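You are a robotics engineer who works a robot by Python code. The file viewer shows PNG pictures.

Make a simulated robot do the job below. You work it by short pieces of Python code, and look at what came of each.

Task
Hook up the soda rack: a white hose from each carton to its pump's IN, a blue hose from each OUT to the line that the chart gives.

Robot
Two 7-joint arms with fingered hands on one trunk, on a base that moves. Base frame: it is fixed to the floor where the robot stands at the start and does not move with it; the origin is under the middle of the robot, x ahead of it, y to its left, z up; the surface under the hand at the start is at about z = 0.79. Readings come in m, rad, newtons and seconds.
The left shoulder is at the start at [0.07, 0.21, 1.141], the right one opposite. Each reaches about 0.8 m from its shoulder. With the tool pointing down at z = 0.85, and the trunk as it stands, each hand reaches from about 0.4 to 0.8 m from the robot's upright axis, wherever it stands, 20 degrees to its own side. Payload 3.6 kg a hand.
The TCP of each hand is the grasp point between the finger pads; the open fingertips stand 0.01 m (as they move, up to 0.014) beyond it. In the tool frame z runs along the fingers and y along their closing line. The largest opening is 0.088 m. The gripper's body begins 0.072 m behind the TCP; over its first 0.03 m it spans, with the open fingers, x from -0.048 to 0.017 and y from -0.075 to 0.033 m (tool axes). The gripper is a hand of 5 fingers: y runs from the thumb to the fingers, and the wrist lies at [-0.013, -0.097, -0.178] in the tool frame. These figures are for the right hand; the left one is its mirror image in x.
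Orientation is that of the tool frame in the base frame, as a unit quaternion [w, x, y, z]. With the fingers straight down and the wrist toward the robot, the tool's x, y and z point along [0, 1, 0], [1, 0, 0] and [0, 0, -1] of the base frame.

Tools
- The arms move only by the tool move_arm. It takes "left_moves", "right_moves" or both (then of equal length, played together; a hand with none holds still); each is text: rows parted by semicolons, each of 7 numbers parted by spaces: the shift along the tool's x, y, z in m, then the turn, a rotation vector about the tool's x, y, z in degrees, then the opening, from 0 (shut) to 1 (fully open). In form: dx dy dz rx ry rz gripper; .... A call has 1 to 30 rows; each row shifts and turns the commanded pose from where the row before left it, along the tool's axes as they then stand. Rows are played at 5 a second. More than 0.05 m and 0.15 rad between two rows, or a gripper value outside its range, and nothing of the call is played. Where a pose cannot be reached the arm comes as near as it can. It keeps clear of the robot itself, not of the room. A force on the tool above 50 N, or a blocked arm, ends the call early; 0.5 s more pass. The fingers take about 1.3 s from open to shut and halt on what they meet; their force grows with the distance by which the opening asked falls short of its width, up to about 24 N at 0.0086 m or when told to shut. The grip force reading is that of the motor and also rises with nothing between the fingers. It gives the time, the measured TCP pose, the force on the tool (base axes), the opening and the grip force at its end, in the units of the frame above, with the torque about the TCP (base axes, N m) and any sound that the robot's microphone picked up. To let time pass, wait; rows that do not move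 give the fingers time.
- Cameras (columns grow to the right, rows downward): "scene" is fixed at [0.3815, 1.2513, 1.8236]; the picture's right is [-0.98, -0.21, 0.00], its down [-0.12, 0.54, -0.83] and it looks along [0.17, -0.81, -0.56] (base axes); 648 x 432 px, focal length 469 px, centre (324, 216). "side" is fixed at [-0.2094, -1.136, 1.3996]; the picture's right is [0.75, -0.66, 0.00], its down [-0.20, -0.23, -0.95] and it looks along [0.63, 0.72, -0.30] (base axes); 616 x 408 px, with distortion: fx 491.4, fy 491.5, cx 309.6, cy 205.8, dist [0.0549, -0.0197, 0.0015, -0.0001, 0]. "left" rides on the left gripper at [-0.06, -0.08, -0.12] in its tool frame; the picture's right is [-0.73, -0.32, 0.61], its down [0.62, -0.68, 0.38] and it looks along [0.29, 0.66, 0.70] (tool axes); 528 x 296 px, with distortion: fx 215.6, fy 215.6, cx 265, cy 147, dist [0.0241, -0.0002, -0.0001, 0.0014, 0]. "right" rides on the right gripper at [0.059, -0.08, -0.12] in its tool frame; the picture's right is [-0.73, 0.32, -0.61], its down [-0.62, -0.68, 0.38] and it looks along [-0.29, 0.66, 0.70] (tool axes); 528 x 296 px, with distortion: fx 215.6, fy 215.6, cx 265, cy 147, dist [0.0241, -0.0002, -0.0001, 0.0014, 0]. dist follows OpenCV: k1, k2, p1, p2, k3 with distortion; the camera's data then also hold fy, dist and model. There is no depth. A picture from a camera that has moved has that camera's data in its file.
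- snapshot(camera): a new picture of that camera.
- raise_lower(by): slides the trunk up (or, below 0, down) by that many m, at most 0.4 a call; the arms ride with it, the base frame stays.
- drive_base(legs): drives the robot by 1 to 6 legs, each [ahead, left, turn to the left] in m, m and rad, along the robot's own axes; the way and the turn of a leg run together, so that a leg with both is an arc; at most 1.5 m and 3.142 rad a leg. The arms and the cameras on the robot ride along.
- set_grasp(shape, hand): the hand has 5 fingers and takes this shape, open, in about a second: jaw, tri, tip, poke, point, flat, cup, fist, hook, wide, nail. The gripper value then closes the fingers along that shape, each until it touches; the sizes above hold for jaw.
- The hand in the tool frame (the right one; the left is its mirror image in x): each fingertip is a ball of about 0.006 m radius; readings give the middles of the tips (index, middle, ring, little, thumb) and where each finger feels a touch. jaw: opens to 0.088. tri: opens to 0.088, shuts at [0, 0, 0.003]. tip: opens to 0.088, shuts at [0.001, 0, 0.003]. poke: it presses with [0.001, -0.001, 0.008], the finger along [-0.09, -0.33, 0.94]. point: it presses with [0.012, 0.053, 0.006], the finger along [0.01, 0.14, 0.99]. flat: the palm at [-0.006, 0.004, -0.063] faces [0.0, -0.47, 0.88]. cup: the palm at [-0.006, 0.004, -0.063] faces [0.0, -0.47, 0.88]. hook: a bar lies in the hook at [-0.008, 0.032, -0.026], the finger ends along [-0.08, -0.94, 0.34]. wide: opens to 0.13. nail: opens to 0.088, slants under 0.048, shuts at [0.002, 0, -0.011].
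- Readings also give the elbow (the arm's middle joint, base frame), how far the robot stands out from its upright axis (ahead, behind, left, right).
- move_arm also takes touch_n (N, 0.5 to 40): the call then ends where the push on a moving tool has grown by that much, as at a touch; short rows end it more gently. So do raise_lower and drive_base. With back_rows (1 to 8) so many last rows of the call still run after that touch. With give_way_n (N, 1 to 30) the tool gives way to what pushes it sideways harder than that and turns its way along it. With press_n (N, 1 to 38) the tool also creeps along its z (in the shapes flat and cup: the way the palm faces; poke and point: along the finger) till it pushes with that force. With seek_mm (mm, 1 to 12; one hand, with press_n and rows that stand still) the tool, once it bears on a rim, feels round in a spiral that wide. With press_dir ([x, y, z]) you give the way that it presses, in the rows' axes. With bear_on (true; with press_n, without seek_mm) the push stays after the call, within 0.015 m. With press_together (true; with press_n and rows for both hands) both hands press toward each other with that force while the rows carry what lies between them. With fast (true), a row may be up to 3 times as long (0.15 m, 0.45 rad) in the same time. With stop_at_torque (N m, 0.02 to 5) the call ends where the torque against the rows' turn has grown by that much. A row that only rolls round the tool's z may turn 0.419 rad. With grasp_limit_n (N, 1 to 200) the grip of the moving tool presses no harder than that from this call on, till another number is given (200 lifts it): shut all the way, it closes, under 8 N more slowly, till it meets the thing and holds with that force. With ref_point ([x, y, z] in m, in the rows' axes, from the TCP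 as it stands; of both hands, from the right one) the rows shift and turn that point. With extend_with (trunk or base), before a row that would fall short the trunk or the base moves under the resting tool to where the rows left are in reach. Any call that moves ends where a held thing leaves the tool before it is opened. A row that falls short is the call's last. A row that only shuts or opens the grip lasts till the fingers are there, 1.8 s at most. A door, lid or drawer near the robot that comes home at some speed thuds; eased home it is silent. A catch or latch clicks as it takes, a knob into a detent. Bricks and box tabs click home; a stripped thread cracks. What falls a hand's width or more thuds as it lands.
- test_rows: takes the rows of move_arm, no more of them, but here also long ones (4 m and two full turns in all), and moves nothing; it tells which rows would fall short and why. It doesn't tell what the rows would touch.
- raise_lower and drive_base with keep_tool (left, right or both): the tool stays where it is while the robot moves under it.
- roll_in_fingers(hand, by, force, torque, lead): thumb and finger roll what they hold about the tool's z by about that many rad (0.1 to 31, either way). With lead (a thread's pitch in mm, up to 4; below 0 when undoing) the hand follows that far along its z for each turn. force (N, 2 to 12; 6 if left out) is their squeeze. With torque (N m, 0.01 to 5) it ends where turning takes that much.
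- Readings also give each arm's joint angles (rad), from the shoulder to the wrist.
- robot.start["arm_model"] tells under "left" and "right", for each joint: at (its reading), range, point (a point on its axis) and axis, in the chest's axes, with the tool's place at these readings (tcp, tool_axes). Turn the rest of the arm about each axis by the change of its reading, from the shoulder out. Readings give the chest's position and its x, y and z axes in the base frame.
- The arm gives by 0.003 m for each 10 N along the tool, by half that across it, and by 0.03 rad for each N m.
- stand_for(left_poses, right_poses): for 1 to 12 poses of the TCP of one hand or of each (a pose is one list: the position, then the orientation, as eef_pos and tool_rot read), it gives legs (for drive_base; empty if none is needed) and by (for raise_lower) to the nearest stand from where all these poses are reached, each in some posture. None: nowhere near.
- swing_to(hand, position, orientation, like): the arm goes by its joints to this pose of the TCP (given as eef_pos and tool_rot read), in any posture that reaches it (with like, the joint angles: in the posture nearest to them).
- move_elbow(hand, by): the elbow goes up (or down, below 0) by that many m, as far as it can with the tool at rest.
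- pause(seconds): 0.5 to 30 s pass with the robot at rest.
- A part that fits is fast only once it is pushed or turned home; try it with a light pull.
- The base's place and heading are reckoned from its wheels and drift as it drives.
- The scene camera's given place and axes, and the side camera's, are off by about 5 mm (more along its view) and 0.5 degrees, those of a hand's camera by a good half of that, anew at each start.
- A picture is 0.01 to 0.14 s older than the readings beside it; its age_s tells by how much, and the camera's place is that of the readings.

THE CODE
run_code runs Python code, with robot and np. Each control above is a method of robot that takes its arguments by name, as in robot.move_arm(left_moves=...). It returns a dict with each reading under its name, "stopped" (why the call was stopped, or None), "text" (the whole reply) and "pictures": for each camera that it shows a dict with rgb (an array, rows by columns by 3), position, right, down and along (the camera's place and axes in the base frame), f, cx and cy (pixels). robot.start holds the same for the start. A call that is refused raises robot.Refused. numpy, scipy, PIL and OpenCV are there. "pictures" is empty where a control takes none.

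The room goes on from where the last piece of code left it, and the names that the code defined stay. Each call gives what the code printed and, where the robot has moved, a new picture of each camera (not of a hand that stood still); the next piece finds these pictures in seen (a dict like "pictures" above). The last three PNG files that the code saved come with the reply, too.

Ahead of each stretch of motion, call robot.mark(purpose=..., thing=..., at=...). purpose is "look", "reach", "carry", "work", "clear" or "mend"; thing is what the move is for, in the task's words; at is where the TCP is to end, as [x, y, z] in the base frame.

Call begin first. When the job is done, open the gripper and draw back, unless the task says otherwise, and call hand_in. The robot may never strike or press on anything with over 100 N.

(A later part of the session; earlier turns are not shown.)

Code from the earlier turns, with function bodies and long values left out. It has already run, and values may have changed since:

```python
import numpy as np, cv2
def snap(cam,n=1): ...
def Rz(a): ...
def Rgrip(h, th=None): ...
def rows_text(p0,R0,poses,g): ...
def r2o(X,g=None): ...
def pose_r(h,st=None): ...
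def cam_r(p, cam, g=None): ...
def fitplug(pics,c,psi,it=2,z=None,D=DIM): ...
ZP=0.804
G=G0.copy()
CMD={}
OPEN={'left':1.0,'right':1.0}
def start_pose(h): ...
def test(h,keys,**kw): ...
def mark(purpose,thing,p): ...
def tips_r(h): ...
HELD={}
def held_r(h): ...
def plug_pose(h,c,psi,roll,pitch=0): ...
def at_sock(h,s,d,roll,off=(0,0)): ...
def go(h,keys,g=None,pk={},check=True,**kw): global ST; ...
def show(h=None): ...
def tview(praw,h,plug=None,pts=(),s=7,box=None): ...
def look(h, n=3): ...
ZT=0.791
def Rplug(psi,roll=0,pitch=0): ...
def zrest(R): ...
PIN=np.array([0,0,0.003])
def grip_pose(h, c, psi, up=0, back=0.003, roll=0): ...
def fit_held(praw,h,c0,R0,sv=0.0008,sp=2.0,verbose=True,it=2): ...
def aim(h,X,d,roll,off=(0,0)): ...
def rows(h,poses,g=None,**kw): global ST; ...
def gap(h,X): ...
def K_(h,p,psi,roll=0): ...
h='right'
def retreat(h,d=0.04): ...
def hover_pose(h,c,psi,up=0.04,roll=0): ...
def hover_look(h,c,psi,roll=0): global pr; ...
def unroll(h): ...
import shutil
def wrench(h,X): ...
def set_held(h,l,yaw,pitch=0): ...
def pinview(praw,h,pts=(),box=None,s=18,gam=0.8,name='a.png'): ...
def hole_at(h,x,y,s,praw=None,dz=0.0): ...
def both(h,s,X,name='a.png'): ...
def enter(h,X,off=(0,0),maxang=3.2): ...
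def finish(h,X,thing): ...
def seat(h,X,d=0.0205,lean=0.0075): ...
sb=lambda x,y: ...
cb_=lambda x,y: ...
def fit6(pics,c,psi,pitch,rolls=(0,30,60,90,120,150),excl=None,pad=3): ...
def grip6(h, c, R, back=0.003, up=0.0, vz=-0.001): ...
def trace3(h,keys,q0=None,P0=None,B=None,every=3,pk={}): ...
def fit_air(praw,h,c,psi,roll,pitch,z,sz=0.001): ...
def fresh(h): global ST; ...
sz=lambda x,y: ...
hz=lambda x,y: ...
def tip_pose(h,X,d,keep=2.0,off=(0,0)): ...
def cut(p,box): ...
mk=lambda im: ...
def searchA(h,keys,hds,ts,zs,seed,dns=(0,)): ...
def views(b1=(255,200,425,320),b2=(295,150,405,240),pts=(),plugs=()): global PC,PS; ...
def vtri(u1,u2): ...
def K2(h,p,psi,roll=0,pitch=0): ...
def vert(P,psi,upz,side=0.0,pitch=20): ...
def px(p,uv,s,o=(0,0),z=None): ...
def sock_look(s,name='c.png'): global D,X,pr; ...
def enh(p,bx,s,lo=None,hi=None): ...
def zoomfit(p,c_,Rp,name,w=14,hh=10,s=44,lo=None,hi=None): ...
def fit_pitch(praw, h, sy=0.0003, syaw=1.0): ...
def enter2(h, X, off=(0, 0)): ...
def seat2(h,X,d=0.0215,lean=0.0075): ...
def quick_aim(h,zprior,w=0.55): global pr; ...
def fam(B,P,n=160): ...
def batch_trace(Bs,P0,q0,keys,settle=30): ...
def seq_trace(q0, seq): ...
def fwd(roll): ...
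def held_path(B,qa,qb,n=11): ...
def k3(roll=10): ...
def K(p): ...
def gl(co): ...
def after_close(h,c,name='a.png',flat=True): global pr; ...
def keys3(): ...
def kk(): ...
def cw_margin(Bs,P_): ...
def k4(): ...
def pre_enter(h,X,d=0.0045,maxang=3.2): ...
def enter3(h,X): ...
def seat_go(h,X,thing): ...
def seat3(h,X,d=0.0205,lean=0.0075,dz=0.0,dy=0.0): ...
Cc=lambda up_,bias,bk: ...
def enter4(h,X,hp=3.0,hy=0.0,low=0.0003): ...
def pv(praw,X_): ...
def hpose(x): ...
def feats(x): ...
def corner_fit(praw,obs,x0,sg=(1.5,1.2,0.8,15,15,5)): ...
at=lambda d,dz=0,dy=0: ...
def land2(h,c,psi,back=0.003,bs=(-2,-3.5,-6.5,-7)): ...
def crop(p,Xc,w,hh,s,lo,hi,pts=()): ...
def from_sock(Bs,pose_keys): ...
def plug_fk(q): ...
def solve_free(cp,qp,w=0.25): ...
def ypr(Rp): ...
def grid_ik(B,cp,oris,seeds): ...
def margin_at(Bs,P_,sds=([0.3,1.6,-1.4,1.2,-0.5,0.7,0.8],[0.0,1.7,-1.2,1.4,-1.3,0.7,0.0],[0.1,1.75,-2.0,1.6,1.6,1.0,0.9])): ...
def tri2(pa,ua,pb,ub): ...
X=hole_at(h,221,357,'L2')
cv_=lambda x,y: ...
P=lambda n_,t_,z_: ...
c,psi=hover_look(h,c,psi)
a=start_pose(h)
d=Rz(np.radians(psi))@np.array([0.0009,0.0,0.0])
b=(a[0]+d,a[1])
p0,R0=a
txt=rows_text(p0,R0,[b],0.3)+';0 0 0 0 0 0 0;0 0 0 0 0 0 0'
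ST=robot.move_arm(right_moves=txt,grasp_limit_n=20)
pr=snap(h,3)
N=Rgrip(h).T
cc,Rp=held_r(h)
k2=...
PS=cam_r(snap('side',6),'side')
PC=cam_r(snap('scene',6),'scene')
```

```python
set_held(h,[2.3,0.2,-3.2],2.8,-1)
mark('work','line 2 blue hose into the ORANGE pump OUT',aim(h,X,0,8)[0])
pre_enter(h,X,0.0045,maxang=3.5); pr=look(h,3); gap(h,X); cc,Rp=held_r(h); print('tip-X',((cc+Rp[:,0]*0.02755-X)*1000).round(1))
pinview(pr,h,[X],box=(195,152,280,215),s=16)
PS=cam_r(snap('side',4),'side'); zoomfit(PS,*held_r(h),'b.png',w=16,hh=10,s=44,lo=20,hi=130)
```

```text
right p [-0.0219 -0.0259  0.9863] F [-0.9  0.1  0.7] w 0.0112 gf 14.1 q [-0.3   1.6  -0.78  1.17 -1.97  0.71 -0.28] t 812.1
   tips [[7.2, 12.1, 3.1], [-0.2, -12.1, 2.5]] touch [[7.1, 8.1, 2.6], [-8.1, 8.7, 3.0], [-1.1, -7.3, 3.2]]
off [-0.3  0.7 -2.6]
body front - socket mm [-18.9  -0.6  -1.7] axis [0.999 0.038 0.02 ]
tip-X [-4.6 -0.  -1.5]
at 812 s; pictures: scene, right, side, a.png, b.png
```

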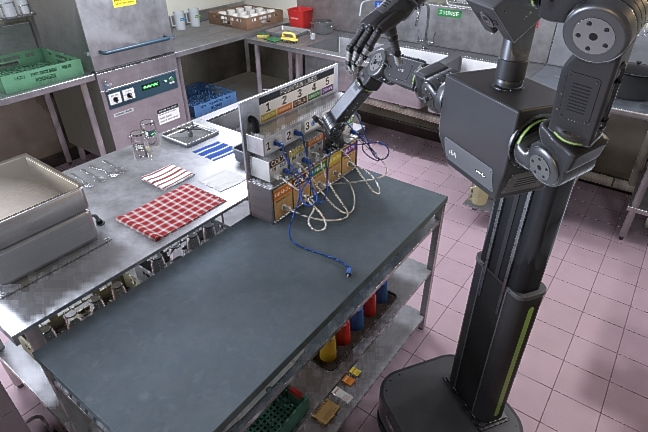

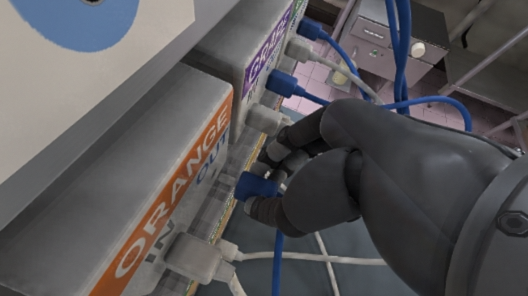

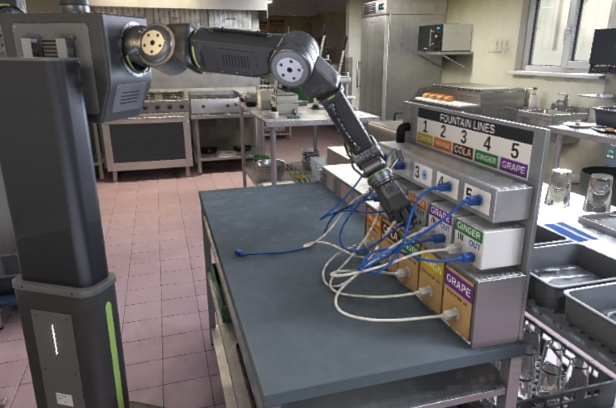

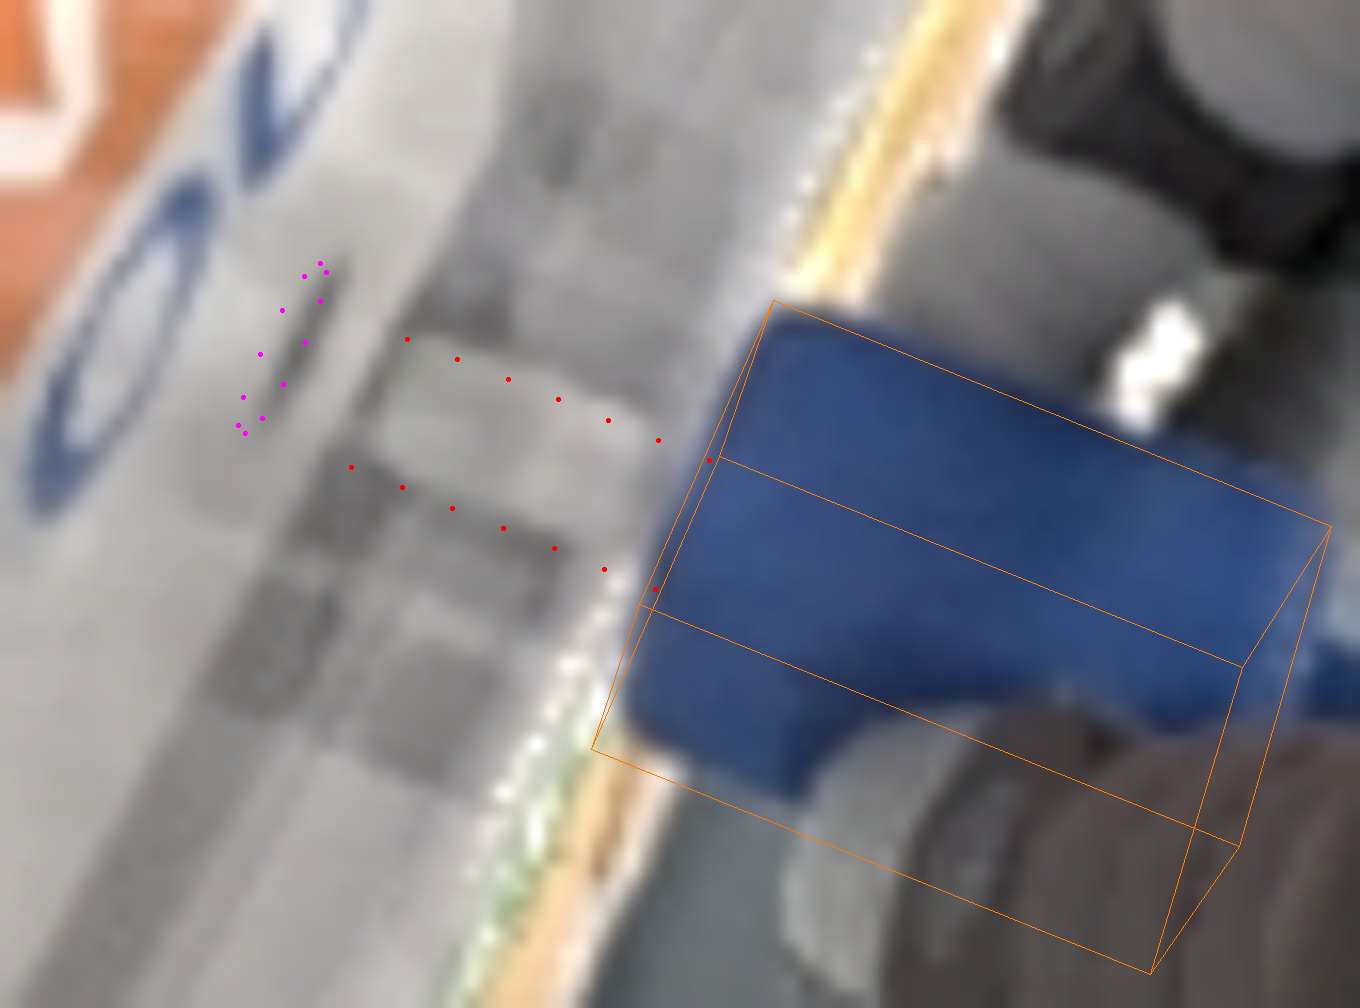

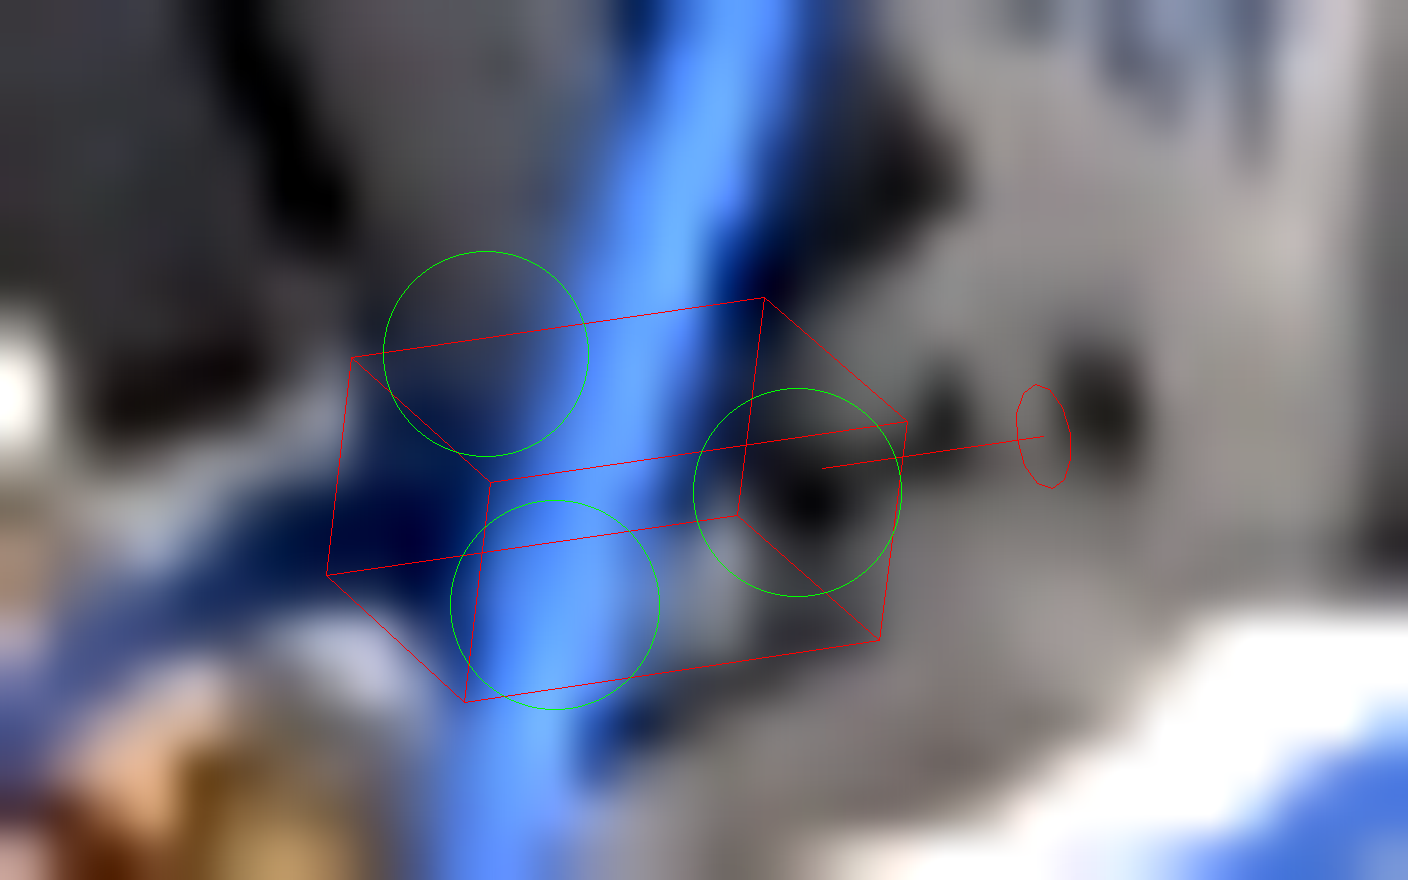

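```python
a=start_pose(h); P=lambda n_,t_,z_:(a[0]+np.array([n_,t_,z_])*0.001,a[1]); dt,dz=0.3,2.2
rows(h,[P(0.5,dt,dz),P(2.2,dt,dz),P(4,dt,dz),P(5.8,dt,dz),P(7.6,dt,dz),P(9.4,dt,dz)],touch_n=6); g=gap(h,X); wrench(h,X)
pr=snap(h,2); pinview(pr,h,[X],box=(195,152,280,215),s=16)
```

```text
right p [-0.0152 -0.0273  0.9893] F [-3.2 -0.8  0.5] w 0.0107 gf 19.4 q [-0.28  1.57 -0.75  1.13 -1.96  0.73 -0.34] t 813.9
   tips [[6.9, 10.3, 3.3], [-0.2, -12.1, 2.5]] touch [[6.3, 7.0, 3.0], [-7.4, 9.3, 2.8], [-1.8, -8.1, 2.5]]
body front - socket mm [-12.4  -1.3   0.2] axis [0.999 0.038 0.021]
   F [-3.2 -0.8  0.5] M about pin [-0.024 -0.015  0.037] False
at 814 s; pictures: scene, right, side, a.png
```

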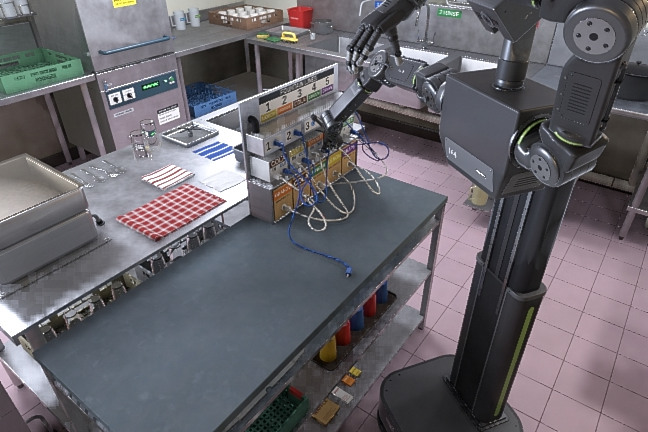

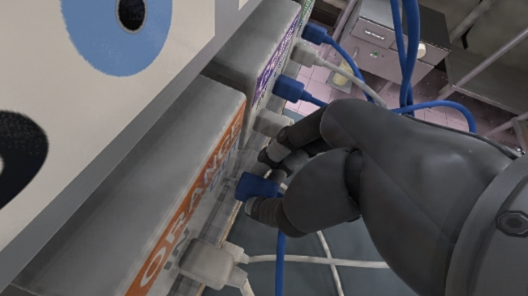

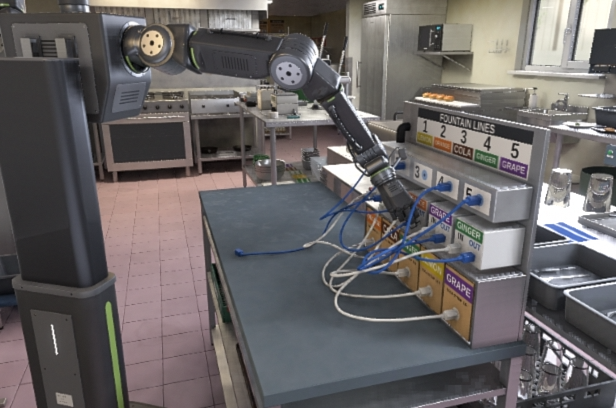

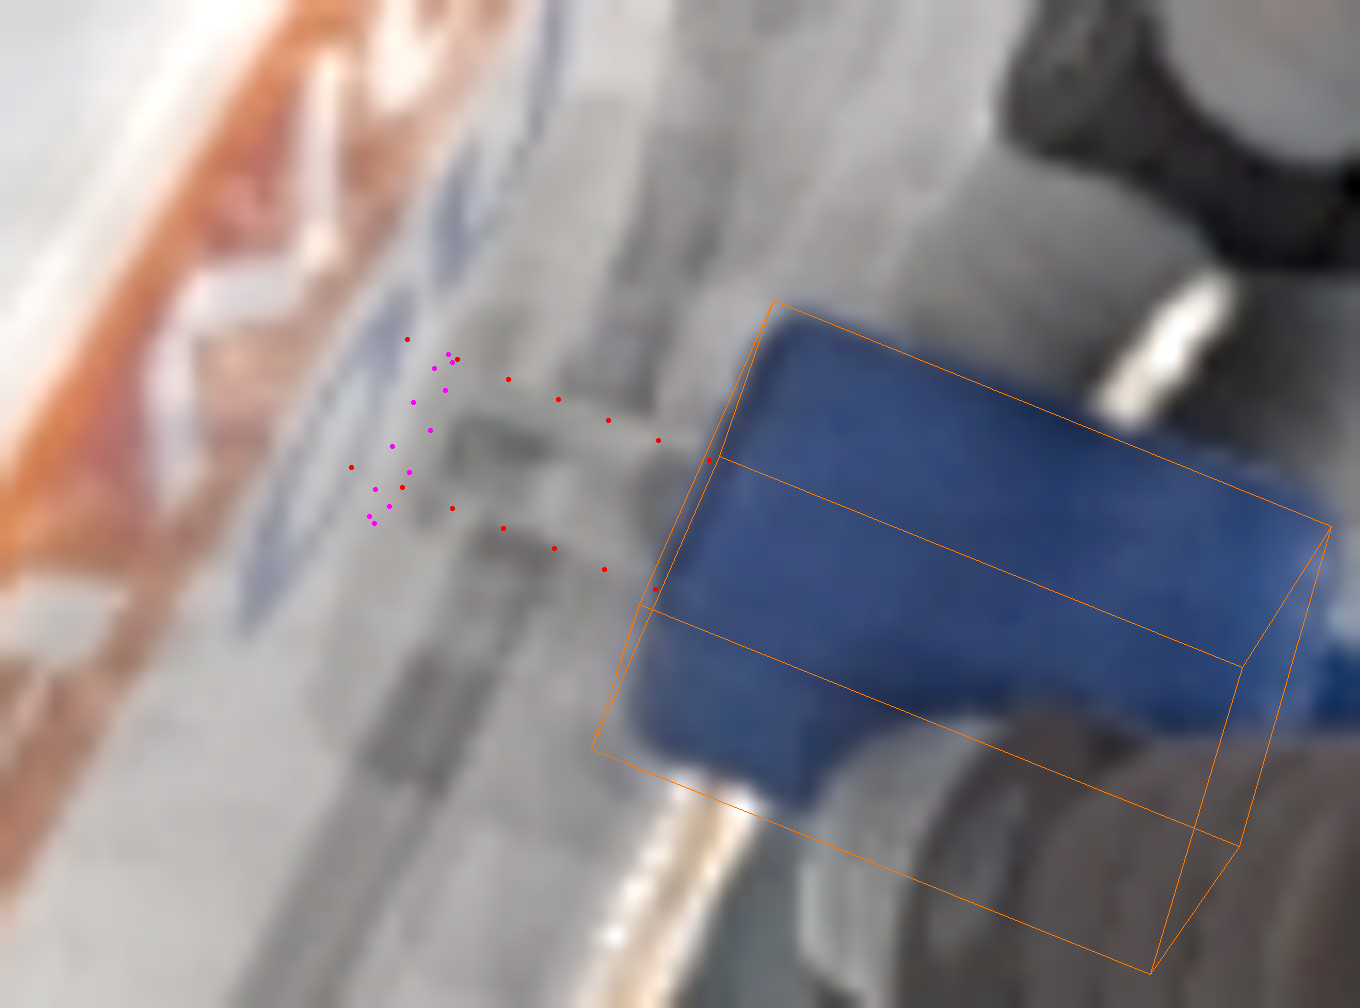

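```python
ok=seat3(h,X,d=0.0205,lean=0.0075,dz=0.0); print(ok)
if ok: finish(h,X,'blue hose plug in the ORANGE pump OUT')
pr=snap(h,2); pinview(pr,h,[X],box=(200,150,290,215),s=14)
```

```text
right p [ 0.0001 -0.0247  0.9895] F [-16.5  -8.4   0.4] w 0.011 gf 23.8 q [-0.18  1.48 -0.68  1.   -1.99  0.82 -0.48] t 816.1
   tips [[3.8, 12.9, 3.5], [-3.6, -10.2, 2.6]] touch [[4.1, 10.4, 3.6], [-9.4, 9.8, 3.0], [-4.5, -6.7, 1.9]]
  EXTRA: ['heard: snap']
body front - socket mm [2.9 1.2 0.3] axis [0.999 0.033 0.017]
   F [-16.5  -8.4   0.4] M about pin [-0.021 -0.103  0.012] True
True
right p [-0.0007 -0.0249  0.9893] F [-0.7  0.5  0.2] w 0.0282 gf 0.0 q [-0.23  1.52 -0.71  1.05 -1.97  0.77 -0.43] t 818.0
at 818 s; pictures: scene, right, side, a.png
```

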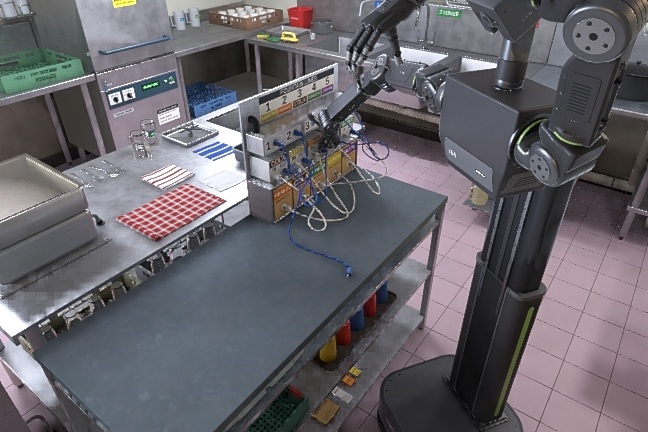

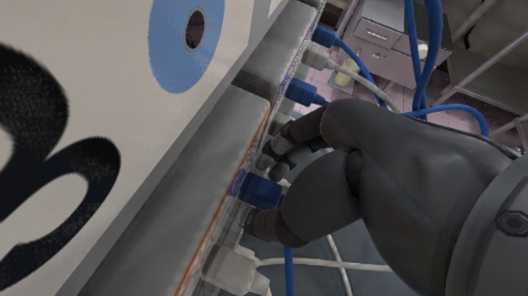

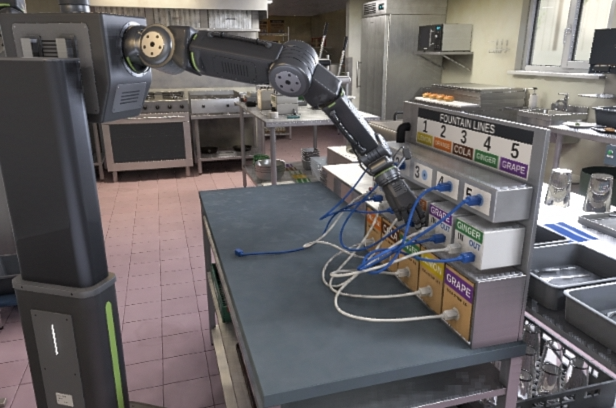

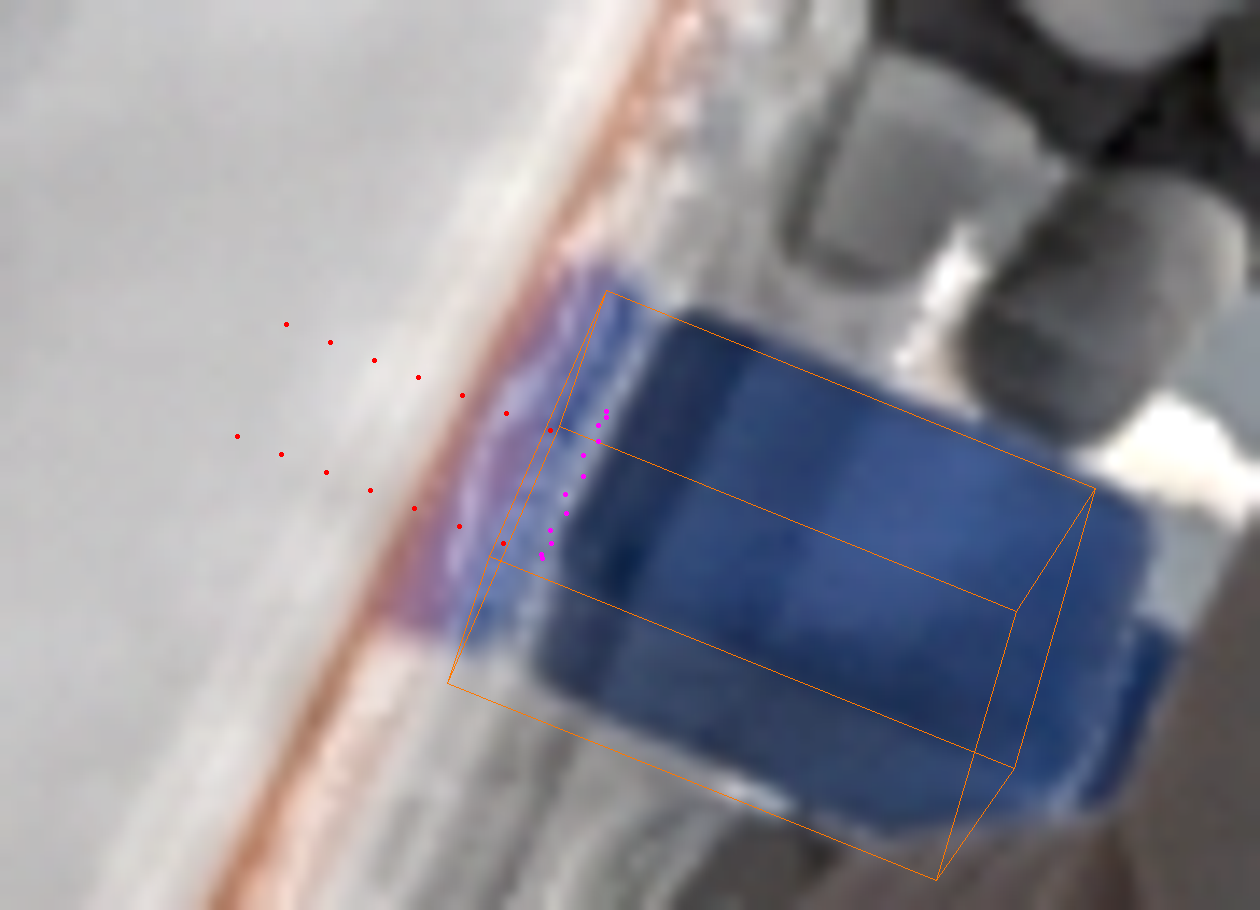

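```python
views(b1=(225,140,425,310),b2=(265,130,390,295))
c,psi,e=fitplug([PS,PC],[-0.39,0.35],112); print(c,psi,e)
zoomfit(PC,c,Rz(np.radians(psi)),'c.png',w=20,hh=14,s=30)
```

```text
scales (225, 140) 7 (265, 130) 11
[-0.3924  0.3532  0.7982] 111.85126746647684 9.575505849259097
at 818 s; pictures: a.png, b.png, c.png
```

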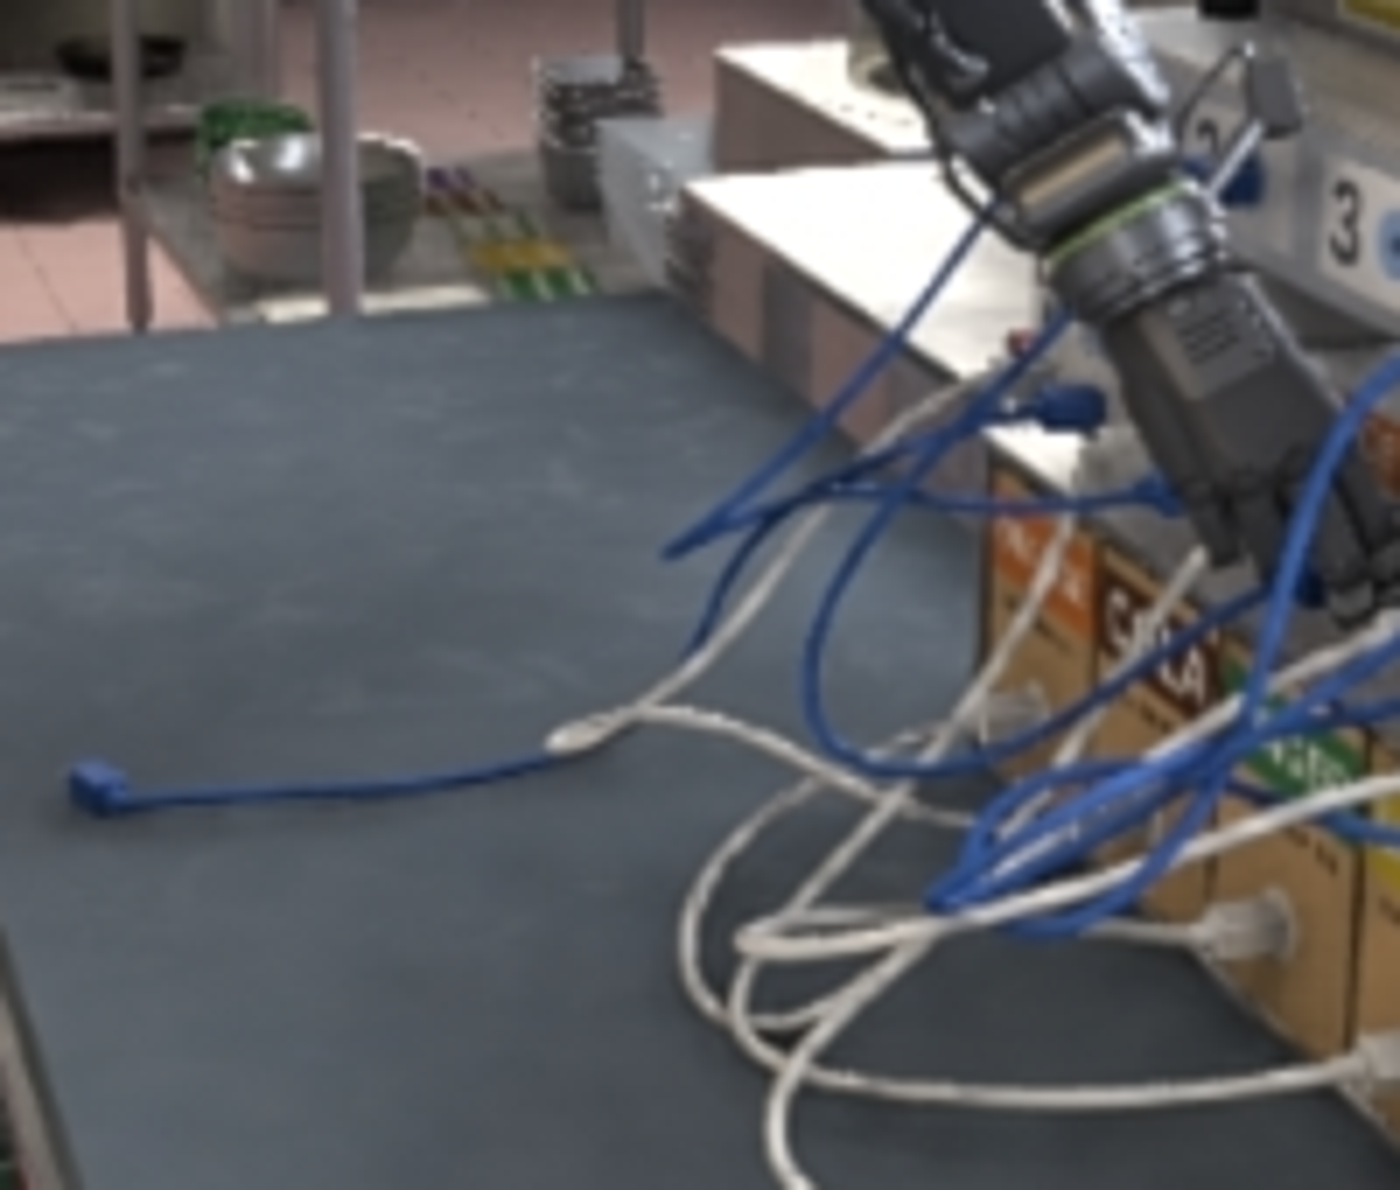

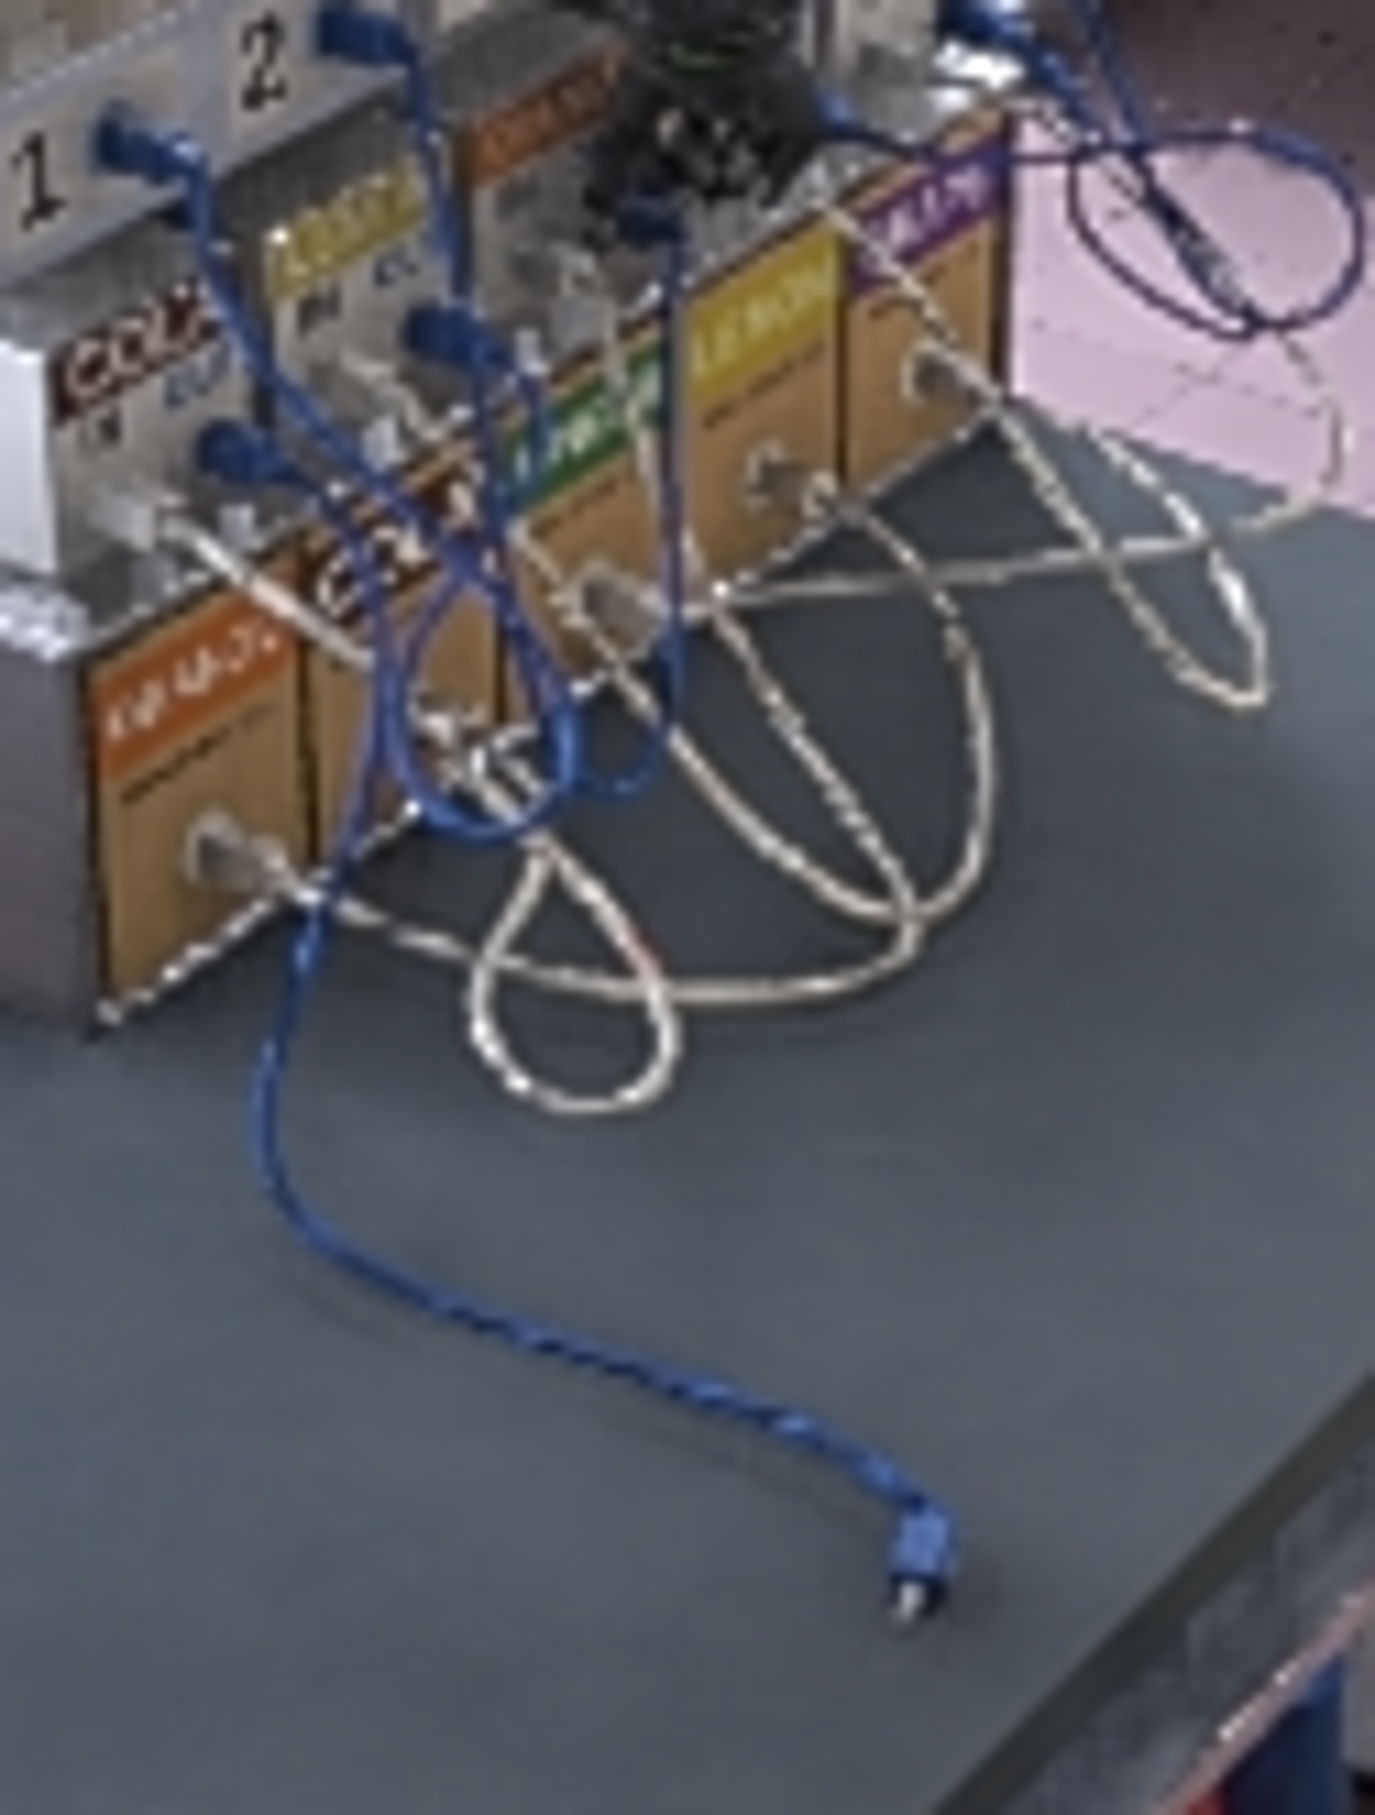

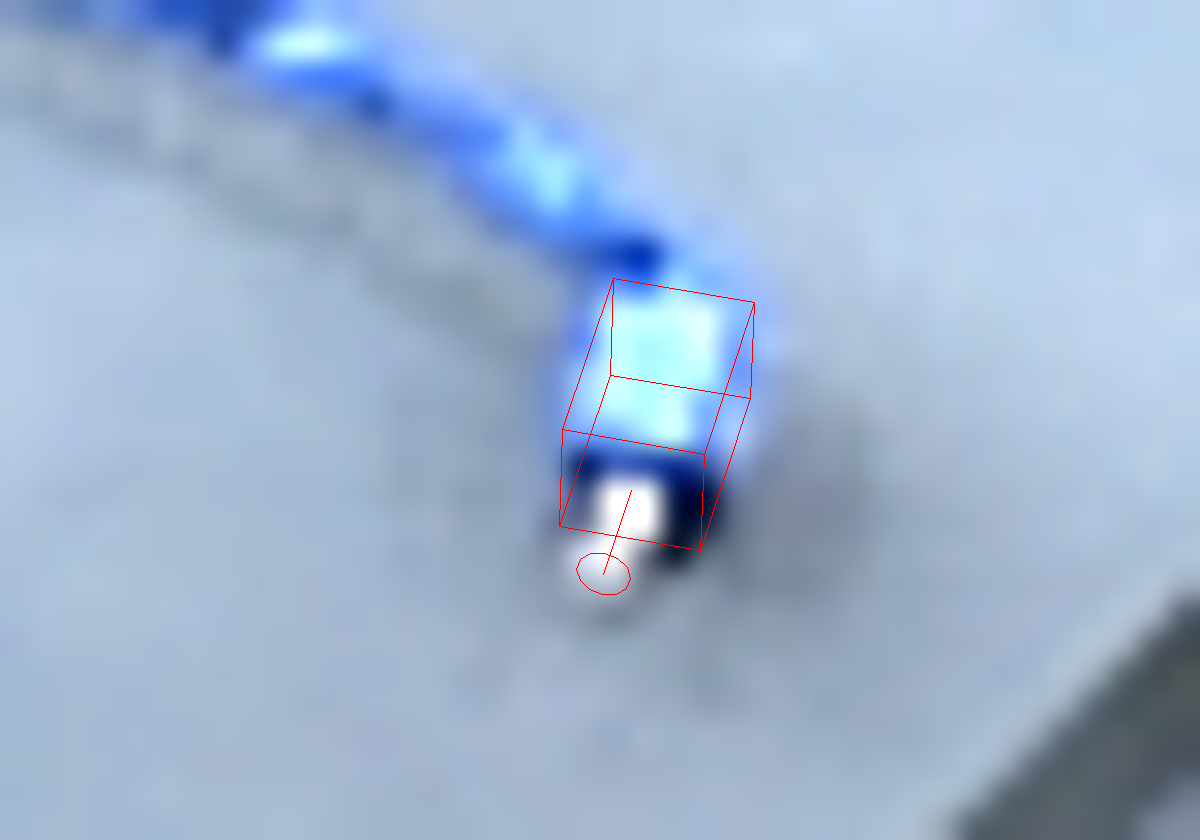

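```python
TH=np.radians(21.5); c=np.array([-0.3924,0.3532,ZP]); psi=112.; HP=hover_pose(h,c,psi,0.045); set_held(h,[3,0.3,-1.2],0,0)
for mids in ([([-0.27,0.06,1.05],255,8),([-0.37,0.22,0.95],170,0)],[([-0.28,0.04,1.02],250,8),([-0.39,0.16,0.92],165,0)],[([-0.27,0.10,1.05],255,8),([-0.34,0.28,0.95],175,0)]):
    keys=[retreat(h),K_(h,[-0.13,-0.015,1.08],338,8)]+[K_(h,*m) for m in mids]+[HP]
    q=trace3(h,keys+[grip_pose(h,c,psi)],every=0); print(q.round(2),test(h,keys)[:150])
k2=[plug_pose(h,c+[0.008,-0.005,0.04],psi+3,0),plug_pose(h,[-0.34,0.25,0.92],175,0),plug_pose(h,[-0.26,0.13,1.03],255,8),plug_pose(h,[-0.13,0.02,1.11],338,8),at_sock(h,'L3',0.028,8)]
q=trace3(h,k2,q0=q,P0=grip_pose(h,c,psi)); print(q.round(2))
```

```text
min margin 0.31 min |q6| 0.3 36 rows
[ 0.09  0.9  -1.31  1.61  2.53  0.83 -0.56] every row is in reach
  min margin 0.32 min |q6| 0.51 36 rows
[ 0.07  0.89 -1.28  1.61  2.52  0.82 -0.58] every row is in reach
  min margin 0.3 min |q6| 0.03 36 rows
[-0.46  0.48 -0.33  1.61 -0.5  -0.48  1.72] every row is in reach
   0.61 [-0.37  0.33  0.86] [-0.54  0.85 -0.39  1.81 -0.28 -0.4   1.65]
   0.6 [-0.36  0.29  0.89] [-0.55  1.18 -0.46  1.8  -0.22 -0.05  1.61]
   0.65 [-0.34  0.25  0.92] [-0.5   1.41 -0.54  1.72 -0.28  0.32  1.55]
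   0.76 [-0.32  0.22  0.95] [-0.35  1.53 -0.64  1.65 -0.53  0.65  1.56]
   0.46 [-0.29  0.19  0.98] [-0.26  1.58 -0.63  1.61 -0.77  0.95  1.49]
   0.23 [-0.27  0.15  1.02] [-0.22  1.64 -0.59  1.63 -0.97  1.18  1.33]
   0.12 [-0.25  0.12  1.04] [-0.31  1.74 -0.51  1.67 -1.11  1.29  1.08]
   0.22 [-0.21  0.09  1.07] [-0.46  1.94 -0.52  1.71 -1.14  1.2   0.73]
   0.38 [-0.18  0.06  1.09] [-0.44  2.09 -0.67  1.77 -1.26  1.04  0.42]
   0.4 [-0.14  0.03  1.11] [-0.33  2.17 -0.87  1.82 -1.47  0.85  0.15]
   0.56 [-0.04 -0.    1.11] [-0.28  2.   -0.89  1.46 -1.58  0.73 -0.37]
   0.62 [-0.02 -0.01  1.1 ] [-0.27  1.95 -0.87  1.36 -1.57  0.71 -0.49]
  min margin 0.12 min |q6| 0.05 34 rows
[-0.27  1.95 -0.87  1.36 -1.57  0.71 -0.49]
at 818 s; pictures: scene, side
```

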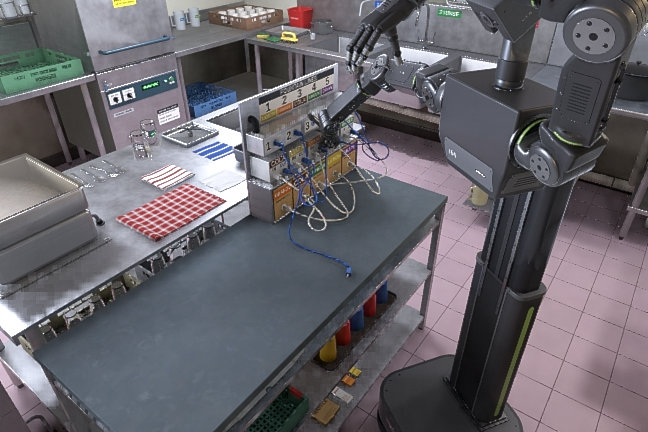

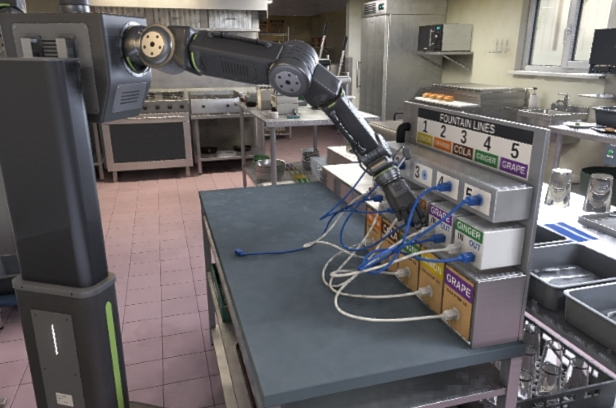

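```python
keys=[retreat(h),K_(h,[-0.13,-0.015,1.07],338,8),K_(h,[-0.28,0.04,1.02],250,8),K_(h,[-0.39,0.16,0.92],165,0),HP]
mark('reach','free plug of the COLA pump blue hose',HP[0])
if go(h,keys,g=0.3): c,psi=hover_look(h,c,psi); tview(pr,h,(pose_r(h)[1].T@(c-pose_r(h)[0]),pose_r(h)[1].T@Rplug(psi,0)),s=9).save('a.png')
```

```text
go 34 rows; off mm [-2.5 -1.3  1.3] deg [0.03 0.42 0.2 ]
right p [-0.4109  0.341   0.8472] F [-0.4 -0.3 -1.1] w 0.0272 gf 0.0 q [ 0.11  1.01 -1.4   1.87  2.57  1.   -0.58] t 825.8
table fit shift mm [ 1.2  2.  -0.2] psi 110.9 e 14.8
[-0.3912  0.3552  0.798 ] 110.9 [ 18.8  18.7 -19.4]
at 826 s; pictures: scene, right, side, a.png
```

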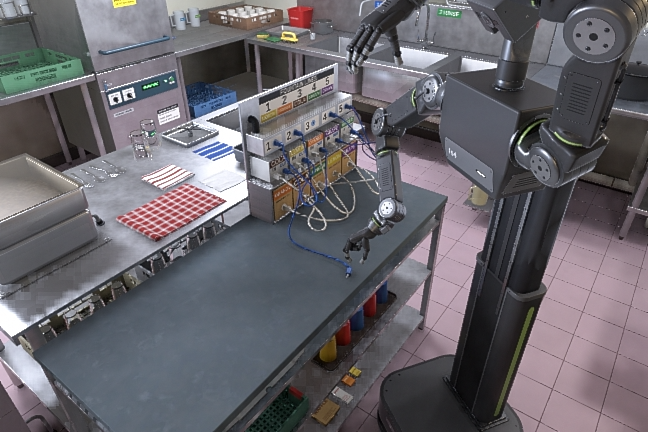

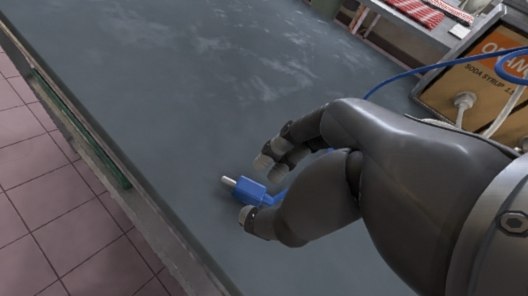

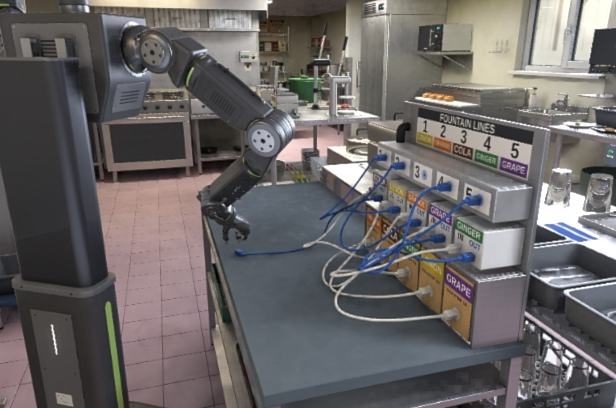

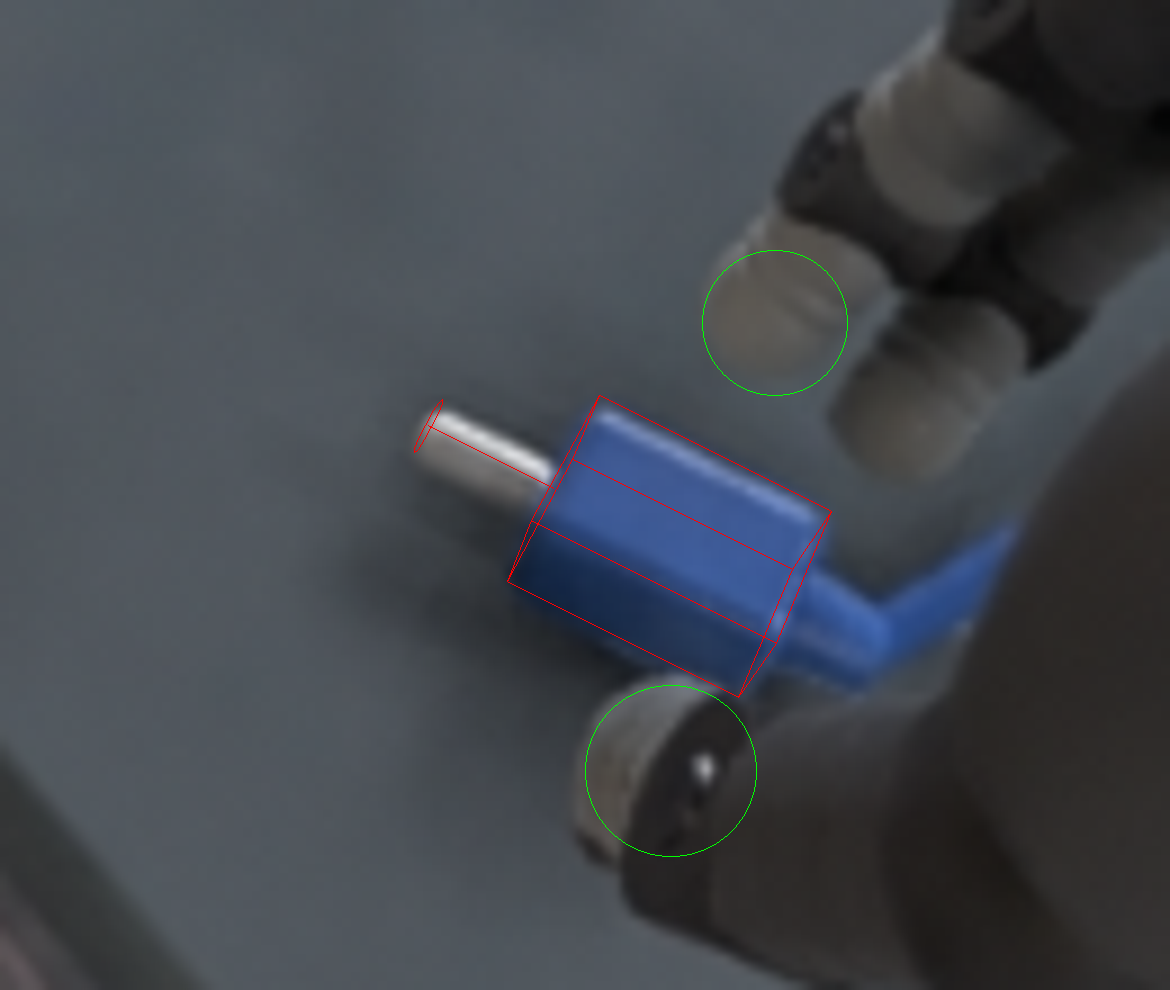

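```python
mark('reach','free plug of the COLA pump blue hose',grip_pose(h,c,psi)[0])
ok=land2(h,c,psi,back=0.003,bs=(0,0.5,0.5,0.5)); c0,psi0=c.copy(),psi
c,psi=hover_look(h,c,psi); pt,R=pose_r(h); l=Rgrip(h)@(R.T@(c-pt)-PIN); print(ok,'plug in grip axes',l.round(4)); shutil.copy('a.png','b.png')
if ok and 0.0015<l[0]<0.0050 and abs(psi-psi0)<4 and abs(l[1])<0.0025:
    a=start_pose(h); dx=l[0]-0.0034
    if abs(dx)>0.0005:
        b=(a[0]+Rz(np.radians(psi))@np.array([dx,0,0]),a[1]); txt=rows_text(a[0],a[1],[b],0.3)+';'; CMD[h]=(r2o(b[0]),Rz(G[2])@b[1])
    else: txt=''
    ST=robot.move_arm(right_moves=txt+'0 0 0 0 0 0 0;0 0 0 0 0 0 0',grasp_limit_n=20); OPEN[h]=0.0; show(h)
    pr=snap(h,3); print((tips_r(h)[[0,1,4],2]-ZT).round(4)); print(np.array(ST[h+'_fingertips'])[[0,1,4]]*1000)
    N=Rgrip(h).T; fit_held(pr,h,PIN+N@np.array([0.003,0.0003,-0.0012]),N,sv=0.00005,sp=0.1); unroll(h); tview(pr,h,HELD[h],s=9).save('a.png')
```

```text
right p [-0.3902  0.3519  0.8037] F [-0.3 -0.   1.8] w 0.0262 gf 0.0 q [ 0.15  0.91 -1.41  1.63  2.54  0.9  -0.51] t 829.3
   tips [[6.1, 18.8, 3.8], [0.0, -19.4, 2.1]] touch [[-11.6, 16.8, 9.4]]
  EXTRA: ["stopped in row 15 (right hand): the force on the tool changed by as much as was asked; the commanded pose now lies on the row's line, as far along as the tool got"]
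   tips z [0.0115 0.0074 0.0107]
table fit shift mm [-0.4 -0.3  0. ] psi 111.7 e 19.6
[-0.3916  0.3548  0.798 ] 111.7 [ 18.8  19.  -19.4]
True plug in grip axes [ 0.0022  0.0009 -0.0025]
right p [-0.389   0.3513  0.8032] F [ 0.1 -0.   1.8] w 0.011 gf 14.2 q [ 0.15  0.91 -1.41  1.63  2.54  0.9  -0.51] t 830.9
   tips [[8.1, 9.8, 3.0], [0.0, -13.7, 1.4]] touch [[6.8, 6.5, 2.9], [-7.9, 6.9, 2.6], [0.0, -10.1, 1.2]]
[0.0124 0.0071 0.0109]
[[  8.1   9.8   3. ]
 [ -7.5  10.9   2.6]
 [  0.  -13.7   1.4]]
held: centre [ 2.8  0.9 -1.2] tip [30.4  1.4 -1.2] roll/pitch/yaw [3.7 0.  1. ] change [-0.2  0.6 -0.   3.7  0.   1. ] e 22.1
at 831 s; pictures: scene, right, side, b.png, a.png
```

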